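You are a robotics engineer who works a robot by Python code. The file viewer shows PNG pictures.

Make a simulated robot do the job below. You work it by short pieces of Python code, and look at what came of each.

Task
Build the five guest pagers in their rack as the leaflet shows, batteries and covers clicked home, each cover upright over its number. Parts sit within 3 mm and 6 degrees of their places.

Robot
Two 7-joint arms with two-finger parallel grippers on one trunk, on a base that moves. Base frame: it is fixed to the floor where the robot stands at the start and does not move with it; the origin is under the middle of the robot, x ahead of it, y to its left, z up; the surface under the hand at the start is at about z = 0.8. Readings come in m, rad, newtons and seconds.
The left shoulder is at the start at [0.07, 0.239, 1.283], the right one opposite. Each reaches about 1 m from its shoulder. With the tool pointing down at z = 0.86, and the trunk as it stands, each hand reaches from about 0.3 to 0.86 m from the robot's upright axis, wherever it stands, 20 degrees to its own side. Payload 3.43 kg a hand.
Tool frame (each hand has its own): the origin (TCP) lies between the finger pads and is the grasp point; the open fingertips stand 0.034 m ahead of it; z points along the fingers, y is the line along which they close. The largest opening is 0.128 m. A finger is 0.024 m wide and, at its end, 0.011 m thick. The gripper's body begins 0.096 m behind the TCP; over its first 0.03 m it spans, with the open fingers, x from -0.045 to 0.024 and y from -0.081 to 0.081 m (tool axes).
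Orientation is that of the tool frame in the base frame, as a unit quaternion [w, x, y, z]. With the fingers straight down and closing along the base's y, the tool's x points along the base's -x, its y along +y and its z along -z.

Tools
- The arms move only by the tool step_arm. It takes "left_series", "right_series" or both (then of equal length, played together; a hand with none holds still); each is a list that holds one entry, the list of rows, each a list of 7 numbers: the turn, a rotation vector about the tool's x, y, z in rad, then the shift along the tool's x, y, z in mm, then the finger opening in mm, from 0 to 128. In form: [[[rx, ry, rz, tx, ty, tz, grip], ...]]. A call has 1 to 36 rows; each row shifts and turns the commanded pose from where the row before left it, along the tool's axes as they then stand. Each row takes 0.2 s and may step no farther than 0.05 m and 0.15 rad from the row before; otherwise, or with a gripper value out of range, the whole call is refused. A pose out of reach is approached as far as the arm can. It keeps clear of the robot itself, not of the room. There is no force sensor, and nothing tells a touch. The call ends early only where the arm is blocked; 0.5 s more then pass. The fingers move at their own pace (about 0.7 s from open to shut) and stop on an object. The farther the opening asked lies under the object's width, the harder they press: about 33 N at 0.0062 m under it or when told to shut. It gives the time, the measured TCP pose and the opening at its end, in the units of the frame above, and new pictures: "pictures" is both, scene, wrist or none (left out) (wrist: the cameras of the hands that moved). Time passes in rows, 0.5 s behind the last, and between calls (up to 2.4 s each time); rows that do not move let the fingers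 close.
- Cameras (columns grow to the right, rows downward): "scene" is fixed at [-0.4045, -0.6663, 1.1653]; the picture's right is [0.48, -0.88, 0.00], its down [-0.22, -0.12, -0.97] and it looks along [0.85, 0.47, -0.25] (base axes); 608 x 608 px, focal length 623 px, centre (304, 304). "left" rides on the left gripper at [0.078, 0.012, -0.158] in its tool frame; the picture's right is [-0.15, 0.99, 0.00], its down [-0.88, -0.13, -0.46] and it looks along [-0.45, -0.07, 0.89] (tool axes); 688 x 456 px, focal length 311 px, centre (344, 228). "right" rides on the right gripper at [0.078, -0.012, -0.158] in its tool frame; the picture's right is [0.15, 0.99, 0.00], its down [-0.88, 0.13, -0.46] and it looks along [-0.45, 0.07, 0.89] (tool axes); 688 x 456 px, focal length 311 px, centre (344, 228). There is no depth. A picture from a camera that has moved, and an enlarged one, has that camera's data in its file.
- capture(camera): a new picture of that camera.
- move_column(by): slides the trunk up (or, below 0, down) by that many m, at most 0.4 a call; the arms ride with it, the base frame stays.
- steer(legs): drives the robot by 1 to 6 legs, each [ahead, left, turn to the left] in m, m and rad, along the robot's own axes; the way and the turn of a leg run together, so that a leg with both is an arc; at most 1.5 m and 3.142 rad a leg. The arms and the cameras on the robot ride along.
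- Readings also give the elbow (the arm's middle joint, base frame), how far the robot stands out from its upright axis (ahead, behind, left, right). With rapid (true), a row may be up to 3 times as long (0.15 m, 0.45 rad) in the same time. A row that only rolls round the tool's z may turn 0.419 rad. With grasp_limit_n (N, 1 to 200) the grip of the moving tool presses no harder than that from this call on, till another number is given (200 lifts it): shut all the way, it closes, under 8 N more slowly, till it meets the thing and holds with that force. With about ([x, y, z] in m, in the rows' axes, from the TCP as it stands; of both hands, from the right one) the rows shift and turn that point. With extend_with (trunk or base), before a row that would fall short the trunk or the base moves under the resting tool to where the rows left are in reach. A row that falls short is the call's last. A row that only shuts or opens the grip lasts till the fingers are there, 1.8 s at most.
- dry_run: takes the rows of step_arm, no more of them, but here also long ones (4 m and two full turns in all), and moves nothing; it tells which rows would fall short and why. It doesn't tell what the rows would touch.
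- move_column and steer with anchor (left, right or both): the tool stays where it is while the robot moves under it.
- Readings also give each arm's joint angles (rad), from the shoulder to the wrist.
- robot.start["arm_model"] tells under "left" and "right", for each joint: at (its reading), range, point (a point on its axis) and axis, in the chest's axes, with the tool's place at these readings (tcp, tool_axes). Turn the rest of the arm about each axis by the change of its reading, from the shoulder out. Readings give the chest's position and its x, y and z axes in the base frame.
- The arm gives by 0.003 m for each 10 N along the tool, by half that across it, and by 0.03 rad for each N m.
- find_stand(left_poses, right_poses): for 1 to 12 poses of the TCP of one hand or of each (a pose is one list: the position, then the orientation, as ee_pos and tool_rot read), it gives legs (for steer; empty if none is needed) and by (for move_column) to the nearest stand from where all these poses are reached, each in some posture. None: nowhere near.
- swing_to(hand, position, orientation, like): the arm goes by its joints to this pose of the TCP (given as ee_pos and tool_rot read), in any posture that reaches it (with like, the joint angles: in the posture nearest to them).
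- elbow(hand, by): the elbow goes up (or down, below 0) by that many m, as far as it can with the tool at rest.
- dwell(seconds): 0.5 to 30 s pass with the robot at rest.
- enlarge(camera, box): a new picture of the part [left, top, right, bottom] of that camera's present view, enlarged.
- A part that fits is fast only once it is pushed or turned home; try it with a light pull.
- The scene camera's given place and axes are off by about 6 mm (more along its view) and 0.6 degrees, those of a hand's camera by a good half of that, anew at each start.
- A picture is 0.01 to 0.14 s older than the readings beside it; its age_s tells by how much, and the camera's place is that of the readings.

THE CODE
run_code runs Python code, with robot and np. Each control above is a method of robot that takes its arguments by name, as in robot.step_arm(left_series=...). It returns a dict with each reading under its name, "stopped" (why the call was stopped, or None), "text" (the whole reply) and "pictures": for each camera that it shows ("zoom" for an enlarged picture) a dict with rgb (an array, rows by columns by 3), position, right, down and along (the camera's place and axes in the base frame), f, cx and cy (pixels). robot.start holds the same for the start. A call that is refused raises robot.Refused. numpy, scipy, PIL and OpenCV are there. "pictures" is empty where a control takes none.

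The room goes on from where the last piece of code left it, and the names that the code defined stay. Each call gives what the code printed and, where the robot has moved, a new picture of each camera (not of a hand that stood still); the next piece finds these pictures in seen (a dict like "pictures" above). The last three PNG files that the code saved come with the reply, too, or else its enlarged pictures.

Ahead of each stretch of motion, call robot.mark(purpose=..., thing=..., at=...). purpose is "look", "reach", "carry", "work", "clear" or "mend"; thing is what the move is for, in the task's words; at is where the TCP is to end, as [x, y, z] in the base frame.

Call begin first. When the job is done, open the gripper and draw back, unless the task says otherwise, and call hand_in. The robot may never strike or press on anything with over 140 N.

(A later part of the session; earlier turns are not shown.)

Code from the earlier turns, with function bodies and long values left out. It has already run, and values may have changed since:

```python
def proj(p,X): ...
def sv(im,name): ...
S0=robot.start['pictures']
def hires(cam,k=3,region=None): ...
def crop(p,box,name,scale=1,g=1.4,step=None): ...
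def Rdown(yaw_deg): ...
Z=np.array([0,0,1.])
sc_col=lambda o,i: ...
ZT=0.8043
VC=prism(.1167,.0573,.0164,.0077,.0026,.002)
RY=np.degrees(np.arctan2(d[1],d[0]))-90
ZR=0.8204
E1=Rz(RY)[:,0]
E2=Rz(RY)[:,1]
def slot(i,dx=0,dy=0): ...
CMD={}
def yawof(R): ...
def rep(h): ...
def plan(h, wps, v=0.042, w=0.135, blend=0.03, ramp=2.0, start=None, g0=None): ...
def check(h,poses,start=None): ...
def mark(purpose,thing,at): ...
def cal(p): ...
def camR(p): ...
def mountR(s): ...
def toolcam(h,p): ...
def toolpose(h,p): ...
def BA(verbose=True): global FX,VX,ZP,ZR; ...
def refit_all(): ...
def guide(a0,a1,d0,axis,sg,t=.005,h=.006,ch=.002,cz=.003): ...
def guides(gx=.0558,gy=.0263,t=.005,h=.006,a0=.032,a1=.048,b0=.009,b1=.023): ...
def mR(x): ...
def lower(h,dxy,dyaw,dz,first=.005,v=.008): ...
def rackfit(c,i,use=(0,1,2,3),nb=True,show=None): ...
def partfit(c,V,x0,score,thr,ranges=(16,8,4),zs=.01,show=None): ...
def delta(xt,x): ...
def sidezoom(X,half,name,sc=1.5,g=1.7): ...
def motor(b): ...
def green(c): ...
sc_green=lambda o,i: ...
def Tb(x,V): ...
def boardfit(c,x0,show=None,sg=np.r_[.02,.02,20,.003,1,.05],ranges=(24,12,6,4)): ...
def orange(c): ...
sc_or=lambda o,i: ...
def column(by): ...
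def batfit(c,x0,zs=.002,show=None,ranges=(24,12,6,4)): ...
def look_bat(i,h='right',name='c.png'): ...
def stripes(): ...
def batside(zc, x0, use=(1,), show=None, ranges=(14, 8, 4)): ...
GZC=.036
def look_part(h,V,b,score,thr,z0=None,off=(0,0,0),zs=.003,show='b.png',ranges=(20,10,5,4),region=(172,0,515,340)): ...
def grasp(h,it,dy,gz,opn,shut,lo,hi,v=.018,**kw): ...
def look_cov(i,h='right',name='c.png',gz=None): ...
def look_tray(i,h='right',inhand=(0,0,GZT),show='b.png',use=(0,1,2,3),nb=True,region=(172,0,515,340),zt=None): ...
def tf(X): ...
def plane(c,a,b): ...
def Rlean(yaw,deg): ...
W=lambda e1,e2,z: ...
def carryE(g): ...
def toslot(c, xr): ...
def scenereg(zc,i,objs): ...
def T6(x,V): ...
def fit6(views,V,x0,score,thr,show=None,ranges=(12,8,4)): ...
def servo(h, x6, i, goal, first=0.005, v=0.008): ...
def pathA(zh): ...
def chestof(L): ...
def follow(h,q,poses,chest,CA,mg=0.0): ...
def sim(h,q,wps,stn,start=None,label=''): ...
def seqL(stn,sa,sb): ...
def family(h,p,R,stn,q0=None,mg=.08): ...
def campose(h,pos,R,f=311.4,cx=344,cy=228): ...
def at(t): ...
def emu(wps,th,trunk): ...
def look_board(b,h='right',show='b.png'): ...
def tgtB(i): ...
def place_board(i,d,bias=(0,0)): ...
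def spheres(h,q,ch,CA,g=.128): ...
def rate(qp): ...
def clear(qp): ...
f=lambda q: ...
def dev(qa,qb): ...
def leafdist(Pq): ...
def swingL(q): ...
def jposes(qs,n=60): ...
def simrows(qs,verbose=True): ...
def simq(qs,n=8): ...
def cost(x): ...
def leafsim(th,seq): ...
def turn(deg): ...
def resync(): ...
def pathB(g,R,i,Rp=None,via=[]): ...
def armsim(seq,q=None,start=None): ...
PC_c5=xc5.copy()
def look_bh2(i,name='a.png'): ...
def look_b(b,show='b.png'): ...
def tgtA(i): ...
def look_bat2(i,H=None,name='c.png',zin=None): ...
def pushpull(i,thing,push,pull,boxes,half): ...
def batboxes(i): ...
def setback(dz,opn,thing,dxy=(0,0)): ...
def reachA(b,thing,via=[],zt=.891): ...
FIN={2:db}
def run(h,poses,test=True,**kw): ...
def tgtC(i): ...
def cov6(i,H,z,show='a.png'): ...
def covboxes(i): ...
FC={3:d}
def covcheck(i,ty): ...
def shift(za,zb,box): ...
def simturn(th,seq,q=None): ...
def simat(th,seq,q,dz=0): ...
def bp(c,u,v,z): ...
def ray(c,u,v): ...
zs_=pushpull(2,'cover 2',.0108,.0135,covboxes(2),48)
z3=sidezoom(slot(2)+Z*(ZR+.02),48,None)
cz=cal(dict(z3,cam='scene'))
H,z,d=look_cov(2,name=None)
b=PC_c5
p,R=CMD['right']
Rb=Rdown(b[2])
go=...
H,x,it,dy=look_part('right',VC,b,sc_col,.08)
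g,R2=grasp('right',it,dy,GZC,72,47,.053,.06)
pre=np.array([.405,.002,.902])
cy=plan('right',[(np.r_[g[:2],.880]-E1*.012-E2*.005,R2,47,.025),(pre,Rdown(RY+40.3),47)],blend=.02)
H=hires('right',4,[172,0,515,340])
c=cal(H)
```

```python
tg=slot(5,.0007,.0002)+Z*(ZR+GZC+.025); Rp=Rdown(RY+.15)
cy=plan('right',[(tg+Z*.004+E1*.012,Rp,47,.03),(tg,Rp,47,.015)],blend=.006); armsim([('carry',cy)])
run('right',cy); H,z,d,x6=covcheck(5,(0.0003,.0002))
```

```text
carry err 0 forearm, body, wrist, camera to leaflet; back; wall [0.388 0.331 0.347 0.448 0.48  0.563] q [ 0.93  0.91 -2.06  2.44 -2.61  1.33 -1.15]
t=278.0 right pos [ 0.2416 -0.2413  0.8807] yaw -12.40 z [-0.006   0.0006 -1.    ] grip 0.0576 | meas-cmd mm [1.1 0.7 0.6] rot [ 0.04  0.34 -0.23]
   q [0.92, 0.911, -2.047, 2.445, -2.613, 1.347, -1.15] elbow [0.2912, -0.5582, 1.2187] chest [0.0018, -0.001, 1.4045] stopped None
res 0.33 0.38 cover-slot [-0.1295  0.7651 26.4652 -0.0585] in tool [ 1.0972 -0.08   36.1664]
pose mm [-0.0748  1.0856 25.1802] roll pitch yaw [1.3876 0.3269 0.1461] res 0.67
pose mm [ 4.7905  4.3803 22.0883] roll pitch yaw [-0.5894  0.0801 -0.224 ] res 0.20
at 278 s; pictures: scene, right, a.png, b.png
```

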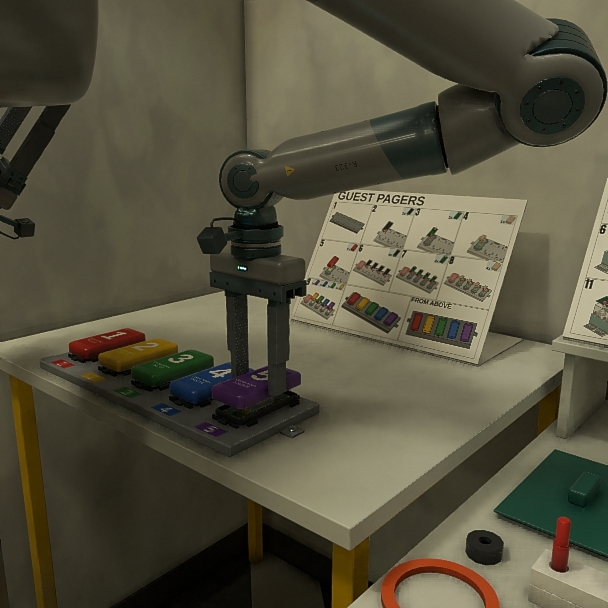

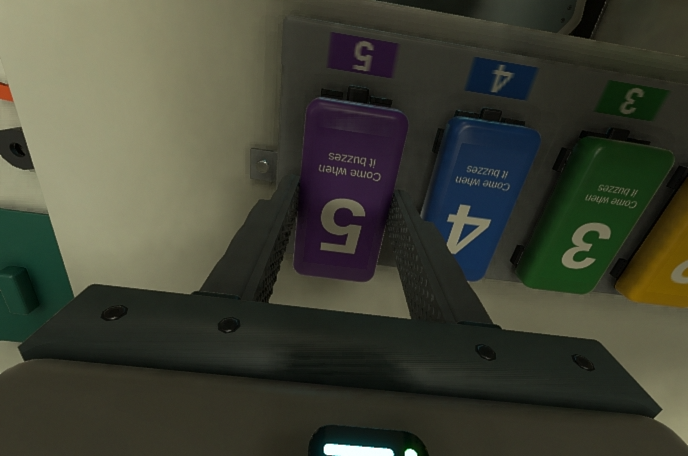

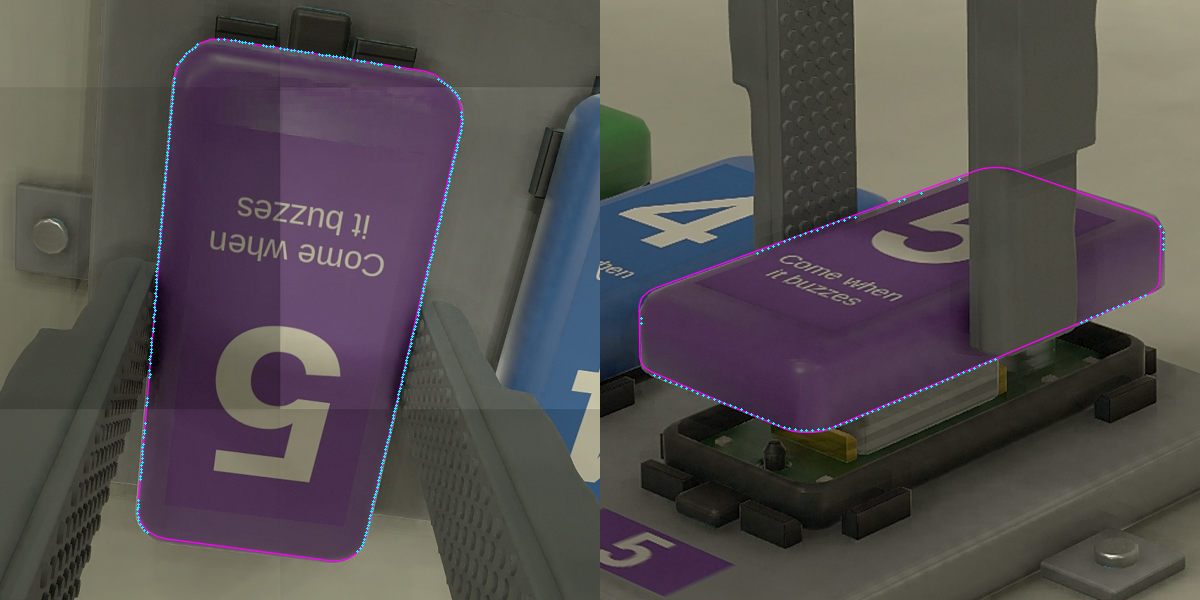

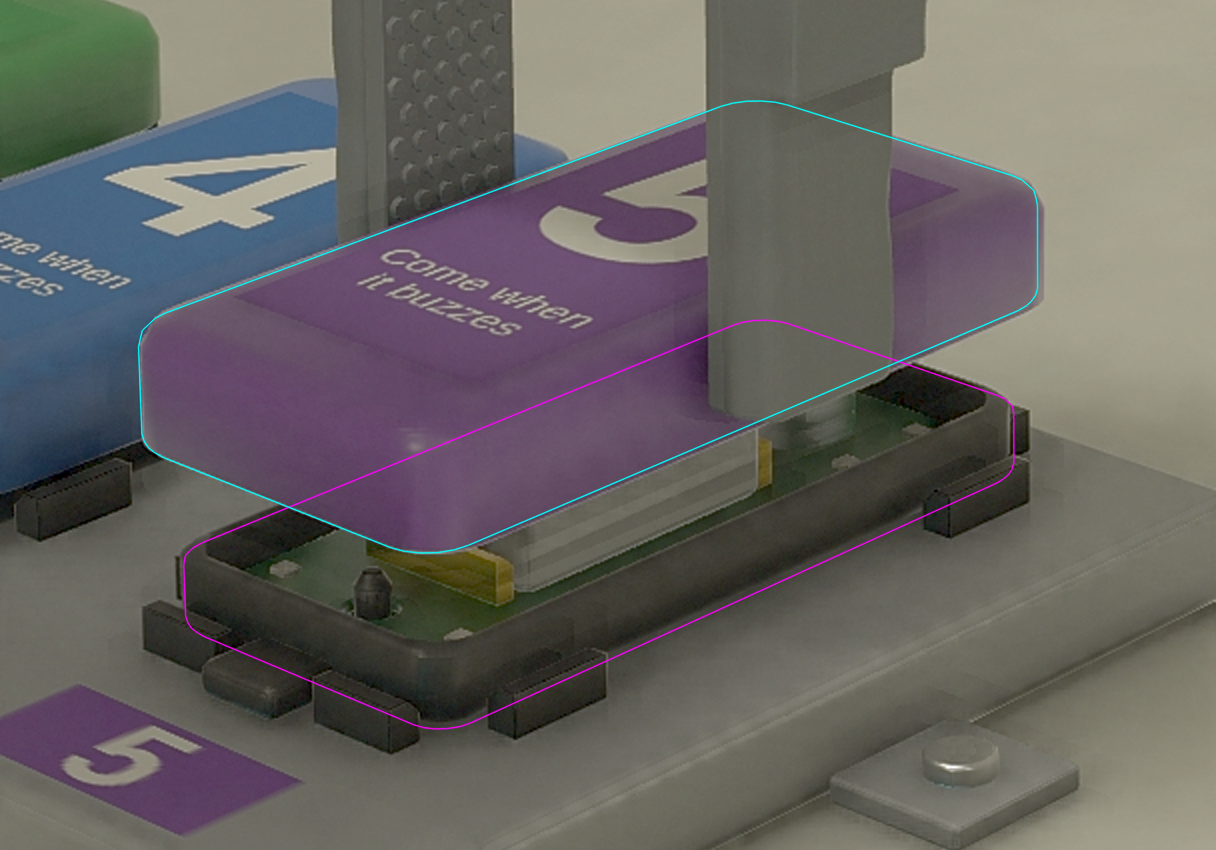

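```python
run('right',lower('right',(-.0004,-.0001),.1,.0184))
H,z,d=look_cov(5,name=None); x6,ch,cs=cov6(5,H,z,None)
assert x6[2]<.0087 and abs(x6[4])<1, 'not down'
zs_=pushpull(5,'cover 5',.0105,.0138,covboxes(5),60)
H,z,d=look_cov(5,name=None)
sv(np.vstack([crop(q,[0,320,608,520],None,2,2.2) for q in zs_]),'a.png')
```

```text
t=279.3 right pos [ 0.2406 -0.2394  0.8625] yaw -12.40 z [-0.006   0.0006 -1.    ] grip 0.0576 | meas-cmd mm [0.5 2.6 0.8] rot [ 0.04  0.34 -0.33]
   q [0.892, 0.899, -2.051, 2.398, -2.637, 1.318, -1.157] elbow [0.2916, -0.5549, 1.2098] chest [0.0017, -0.001, 1.4046] stopped None
res 0.33 0.48 cover-slot [1.8622 0.7324 7.9393 0.0377] in tool [ 1.1784 -0.1312 36.1012]
pose mm [1.9043 0.9663 7.0606] roll pitch yaw [0.9891 0.1862 0.1865] res 0.43
t=280.5 right pos [ 0.2402 -0.2392  0.8625] yaw -12.29 z [-0.0062 -0.0013 -1.    ] grip 0.0576 | meas-cmd mm [ 0.1  2.8 11.3] rot [-0.08  0.35 -0.22]
   q [0.902, 0.895, -2.066, 2.395, -2.639, 1.311, -1.148] elbow [0.291, -0.554, 1.2114] chest [-0.0007, -0.0002, 1.4056] stopped None
t=281.9 right pos [ 0.2408 -0.2418  0.8655] yaw -12.29 z [-0.006   0.0006 -1.    ] grip 0.0576 | meas-cmd mm [0.7 0.2 0.5] rot [ 0.04  0.34 -0.22]
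   q [0.906, 0.901, -2.063, 2.407, -2.635, 1.318, -1.15] elbow [0.292, -0.5563, 1.2154] chest [0.0002, -0.0022, 1.4047] stopped None
  cover text: pushed up -0.48 side -0.36 (0.80); pulled up 2.06 side -0.31 (0.76)
  tray tab: pushed up 0.05 side -0.15 (0.90); pulled up 2.28 side 0.09 (0.80)
  tray side: pushed up -0.30 side 0.03 (0.98); pulled up 1.10 side -2.19 (0.96)
res 0.35 0.57 cover-slot [-0.9677 -0.1995 11.1905 -0.0154] in tool [ 1.136  -0.07   36.3474]
at 282 s; pictures: scene, right, c.png, a.png
```

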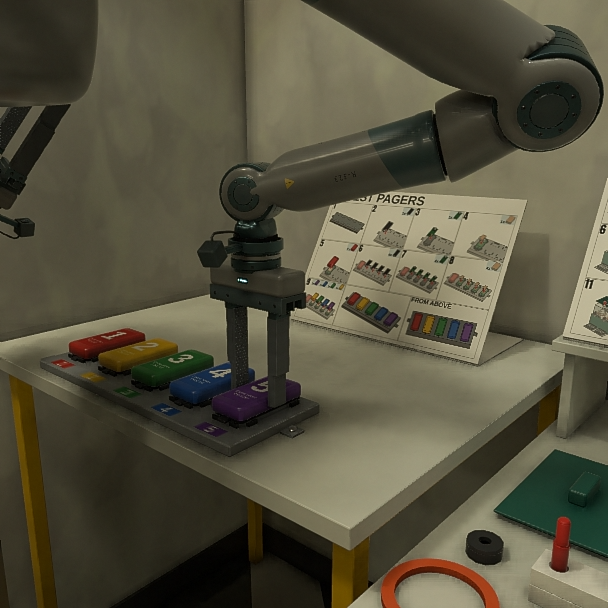

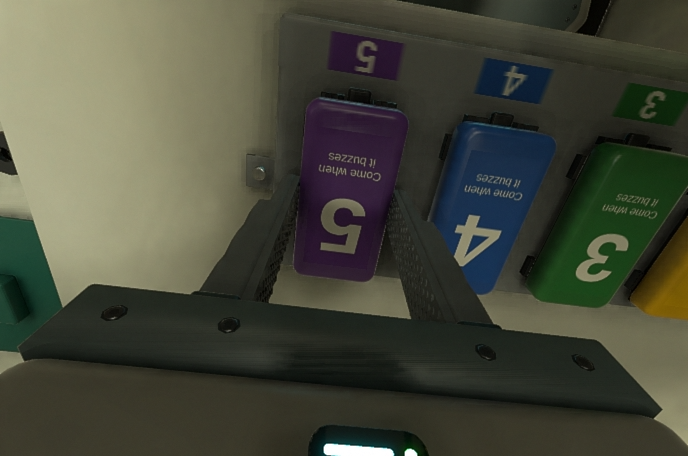

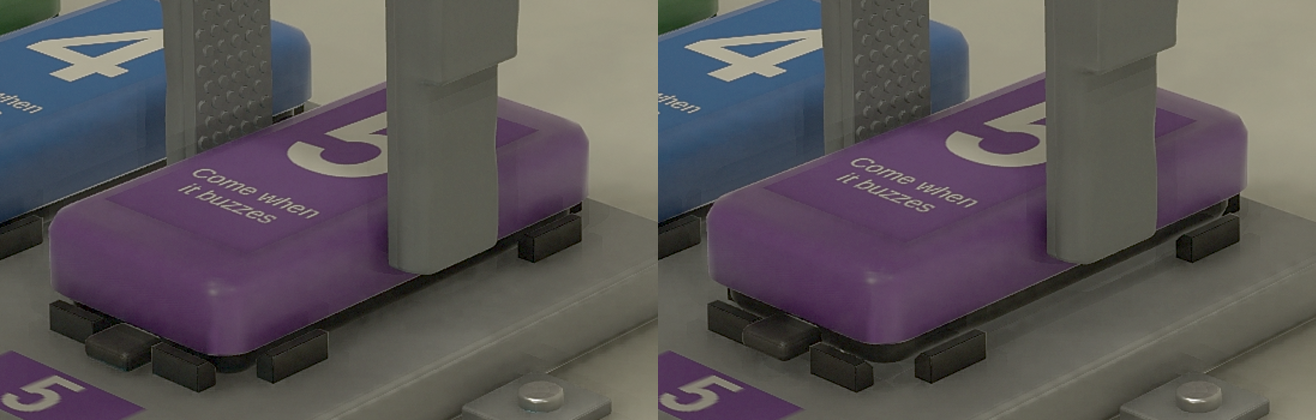

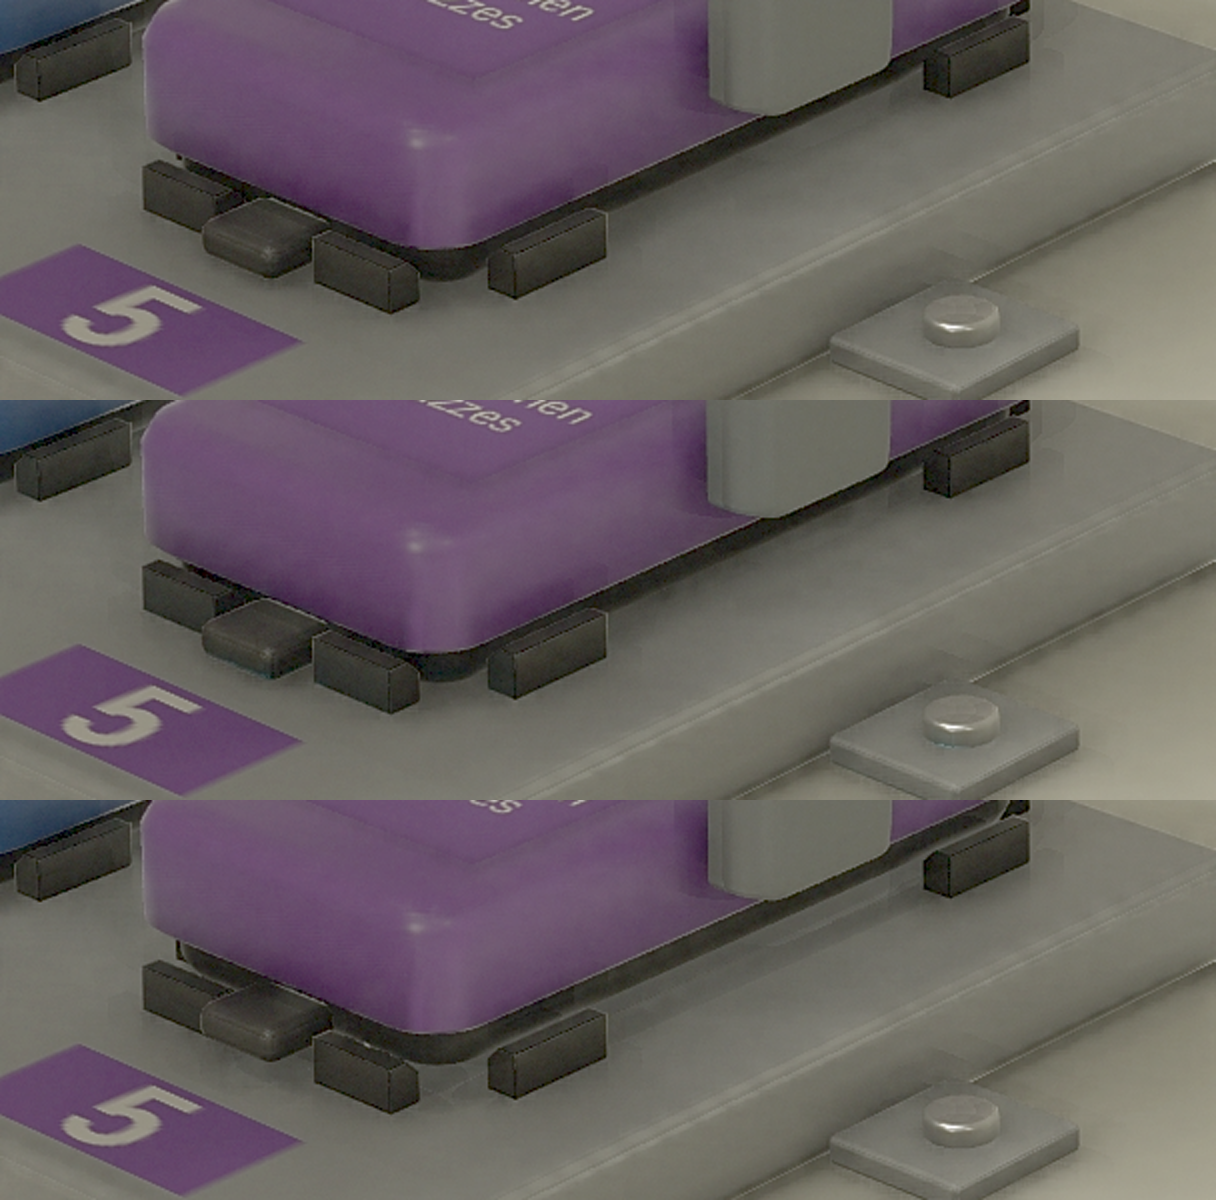

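```python
setback(.0034,68,'cover 5',(.0002,.0003))
p,R=CMD['right']; end=np.array([.335,-.13,.975])
out=plan('right',[(np.r_[p[:2],.884],R,68,.022),(np.array([.29,-.22,.915]),R,100),(end,R,100)],blend=.012)
armsim([('out',out)]); mark('clear','the five pagers',end); run('right',out)
z=sidezoom(slot(3)+Z*(ZR+.012)-E2*.035,150,'a.png',2,1.6)
H=hires('right',4); crop(H,[0,0,2752,1300],'b.png',.5,1.6)
```

```text
t=282.9 right pos [ 0.2393 -0.2406  0.8628] yaw -12.29 z [-0.0058  0.0026 -1.    ] grip 0.0576 | meas-cmd mm [-1.1  1.2  1.2] rot [ 0.15  0.33 -0.22]
   q [0.901, 0.897, -2.063, 2.4, -2.642, 1.314, -1.148] elbow [0.2894, -0.5551, 1.2156] chest [0.0002, -0.0023, 1.4048] stopped None
t=283.4 right pos [ 0.2404 -0.2419  0.8613] yaw -12.29 z [-0.0058  0.0026 -1.    ] grip 0.0675 | meas-cmd mm [ 0.  -0.1 -0.3] rot [ 0.15  0.33 -0.22]
   q [0.899, 0.895, -2.063, 2.396, -2.642, 1.312, -1.148] elbow [0.2888, -0.5523, 1.2126] chest [0.0002, -0.0024, 1.4047] stopped None
  out err 0 forearm, body, wrist, camera to leaflet; back; wall [0.325 0.357 0.373 0.475 0.475 0.434] q [ 1.17  0.61 -1.84  2.4  -2.15  1.49 -1.07]
t=286.1 right pos [ 0.3335 -0.1289  0.9749] yaw -12.29 z [-0.0058  0.0026 -1.    ] grip 0.0997 | meas-cmd mm [-1.5  1.1 -0.1] rot [ 0.15  0.33 -0.22]
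   q [1.166, 0.609, -1.834, 2.414, -2.159, 1.506, -1.052] elbow [0.4109, -0.4581, 1.2506] chest [0.0013, -0.0002, 1.4025] stopped None
at 286 s; pictures: scene, right, a.png, b.png
```

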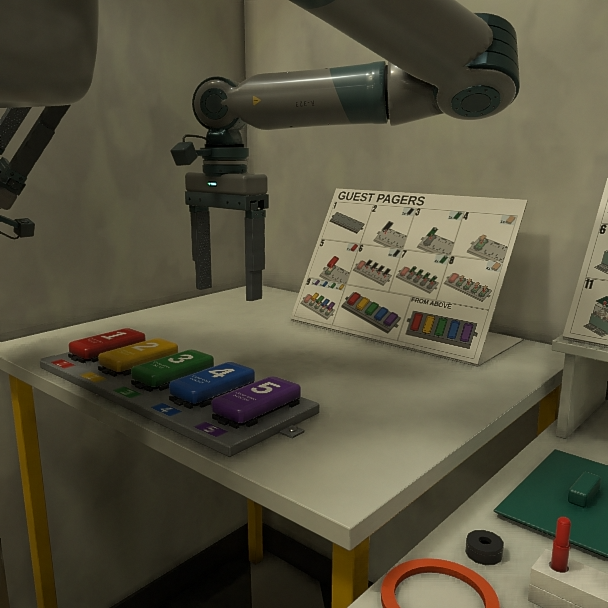

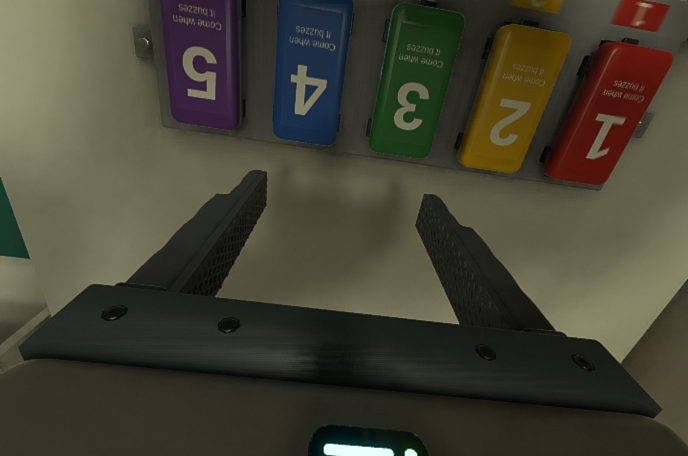

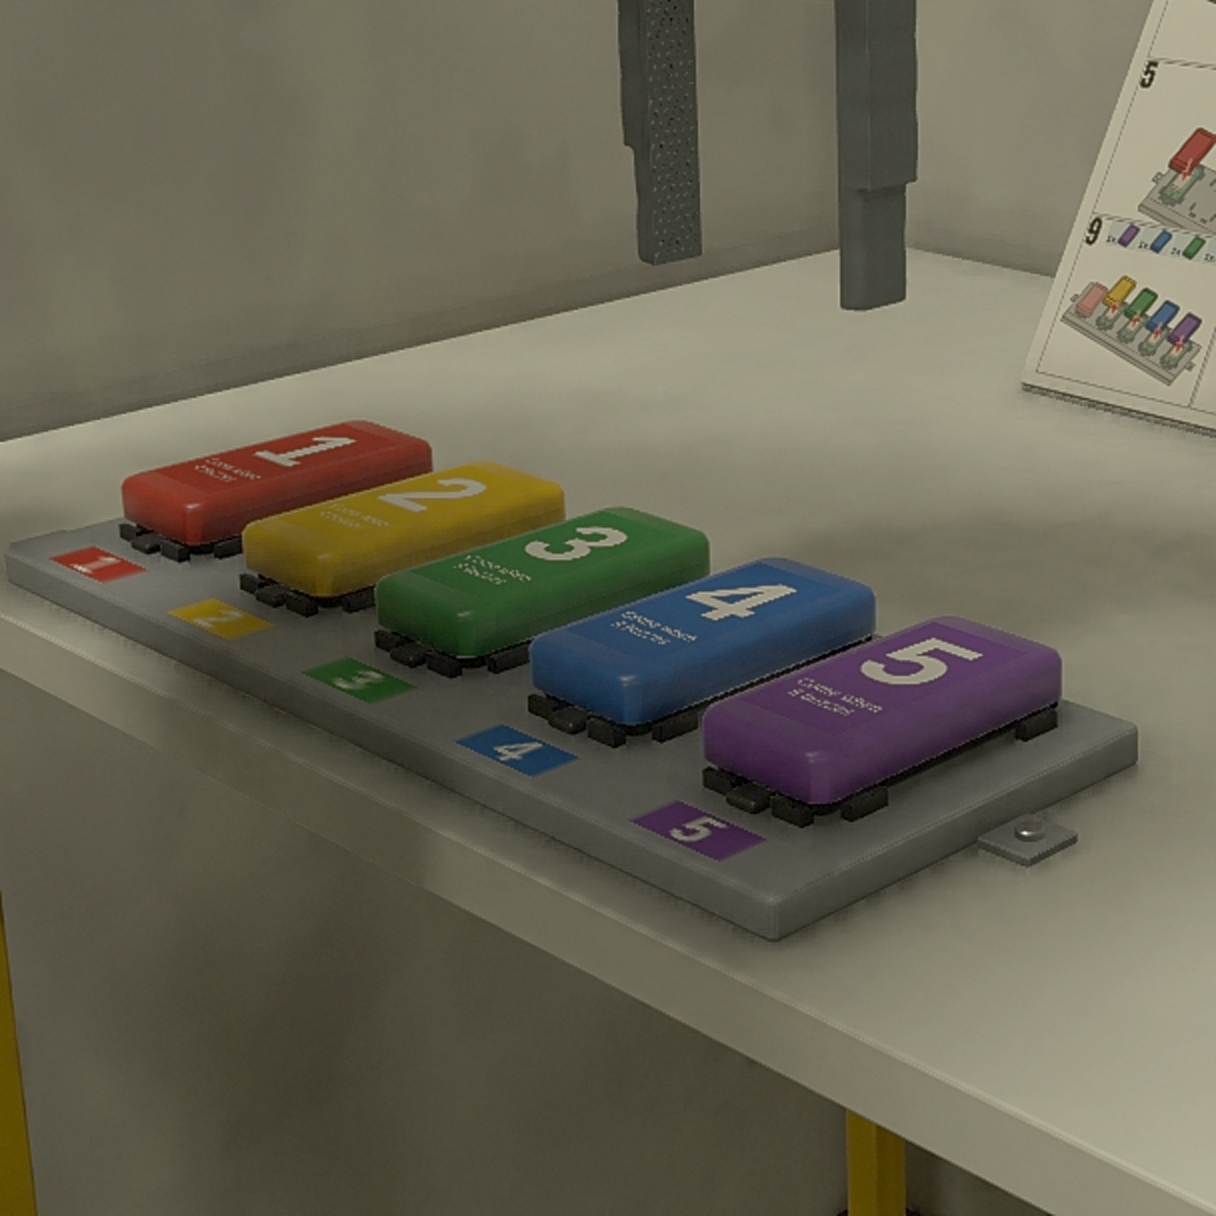

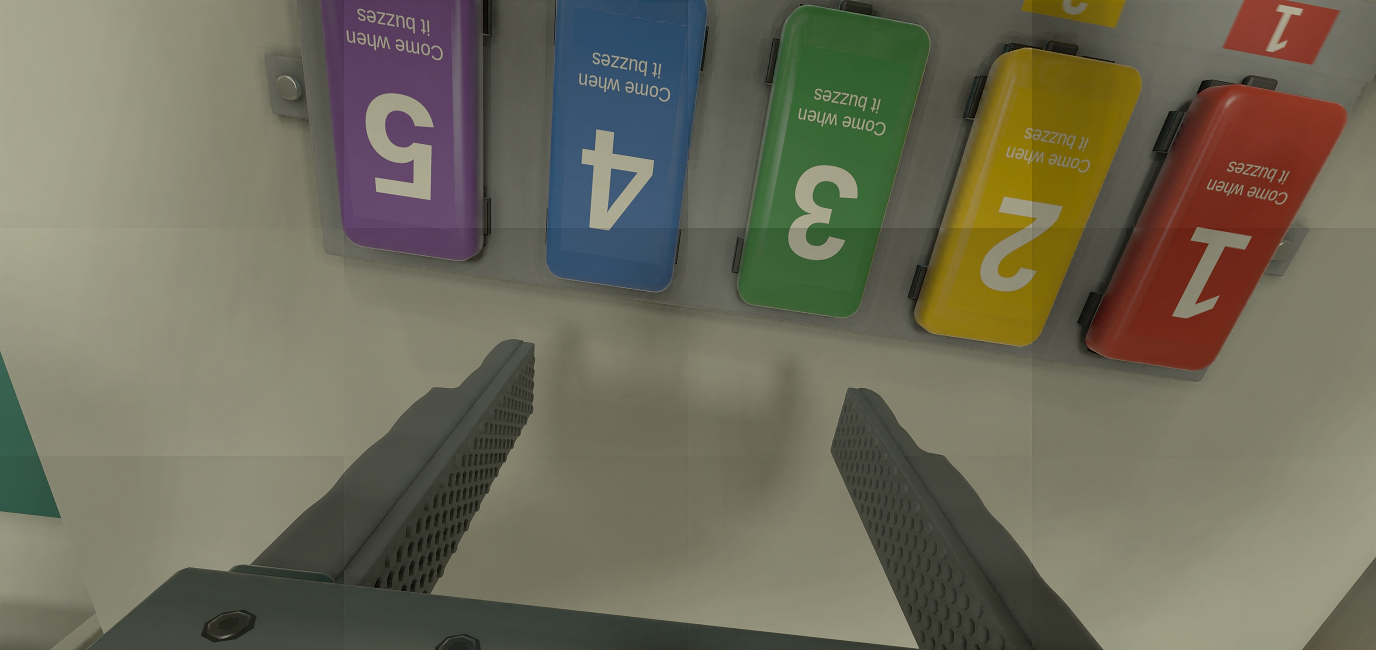

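```python
c=cal(H); tiles=[]
for i in range(1,6):
    z=sidezoom(slot(i)+Z*(ZR+.015),44+4*i,None); cz=cal(dict(z,cam='scene')); fr=np.r_[slot(i)[:2],RY,ZR]
    print(i,end=' '); x6=fit6([toslot(c,fr),toslot(cz,fr)],VC,np.r_[0,0,.007,0,0,0],sc_col,.08)
    q=sidezoom(slot(i,-.055,-.01)+Z*(ZR+.008),20+2*i,None); tiles.append(crop(q,[0,100,608,508],None,.7,2.2))
tiles.append(np.zeros_like(tiles[0])); sv(np.vstack([np.hstack(tiles[:3]),np.hstack(tiles[3:])]),'a.png')
S=robot.capture(camera='scene')['pictures']['scene']
sv(np.hstack([np.asarray(S0['scene']['rgb']),np.asarray(S['rgb'])]).astype('uint8'),'b.png'); print(FIN,FC)
```

```text
1 pose mm [ 0.605  -0.5293  6.9598] roll pitch yaw [ 1.8035  0.0151 -0.24  ] res 0.58
2 pose mm [ 0.8479 -0.466   7.8962] roll pitch yaw [-2.2413 -0.147  -0.0293] res 0.56
3 pose mm [0.377  0.0966 6.7703] roll pitch yaw [-0.6397 -0.2352 -0.0375] res 0.45
4 pose mm [1.3178 0.2489 6.7139] roll pitch yaw [-0.7649 -0.1249 -0.1402] res 0.52
5 pose mm [ 0.1521 -0.1674  7.449 ] roll pitch yaw [0.5552 0.0097 0.0915] res 0.19
{2: array([-1.1172, -0.1436,  4.7432, -0.0859]), 3: array([-0.0277,  0.6255,  3.828 , -0.0037]), 4: array([ 0.0596, -0.185 ,  4.4241, -0.1875]), 5: array([-0.3347,  1.0846,  4.3419,  0.4641])} {3: array([-0.9798,  0.4449,  7.9413,  0.033 ]), 4: array([-0.4945, -0.1362,  7.9979,  0.1508]), 2: array([-0.0216,  0.8559,  6.1574,  0.0076])}
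at 286 s; pictures: a.png, b.png
```

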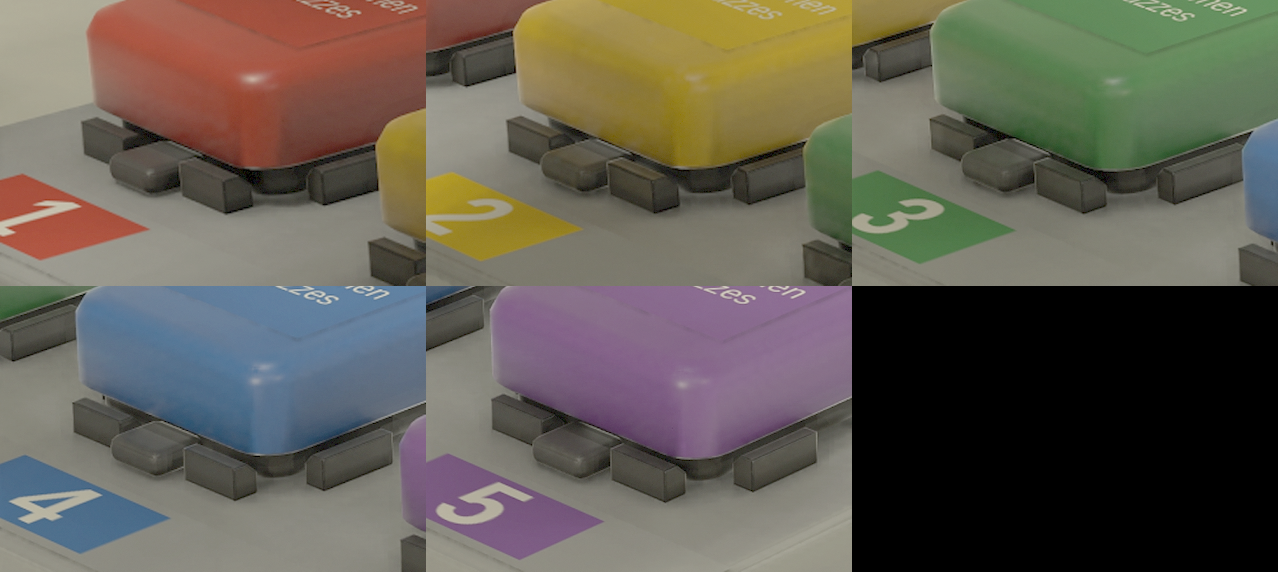

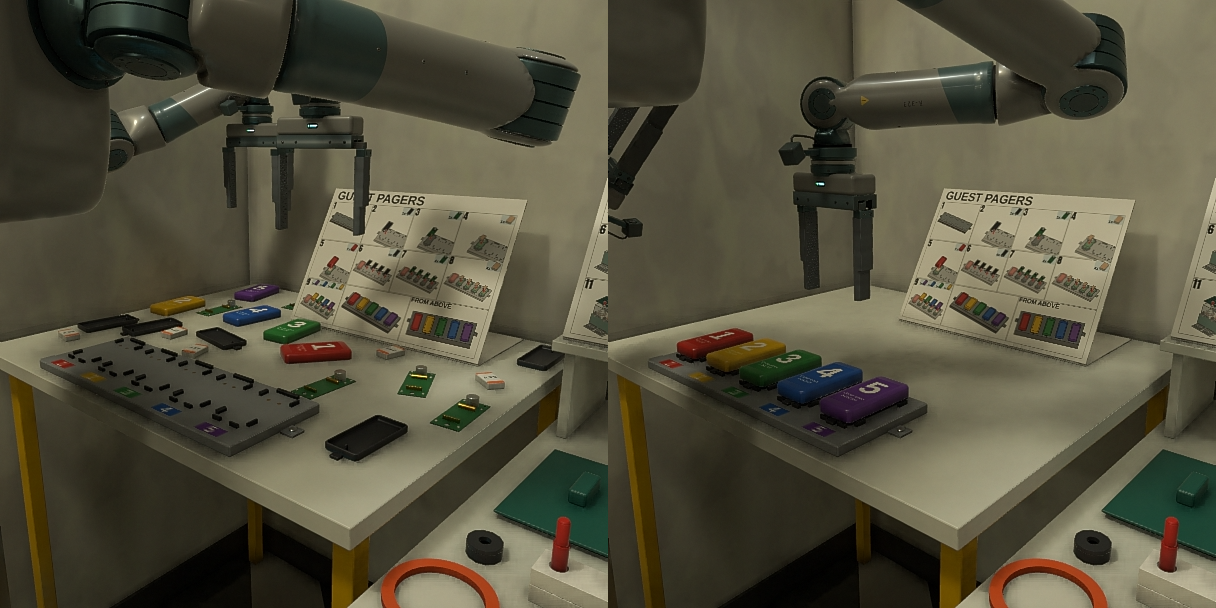

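Request:
hand_in()

```text
Handed in.
```

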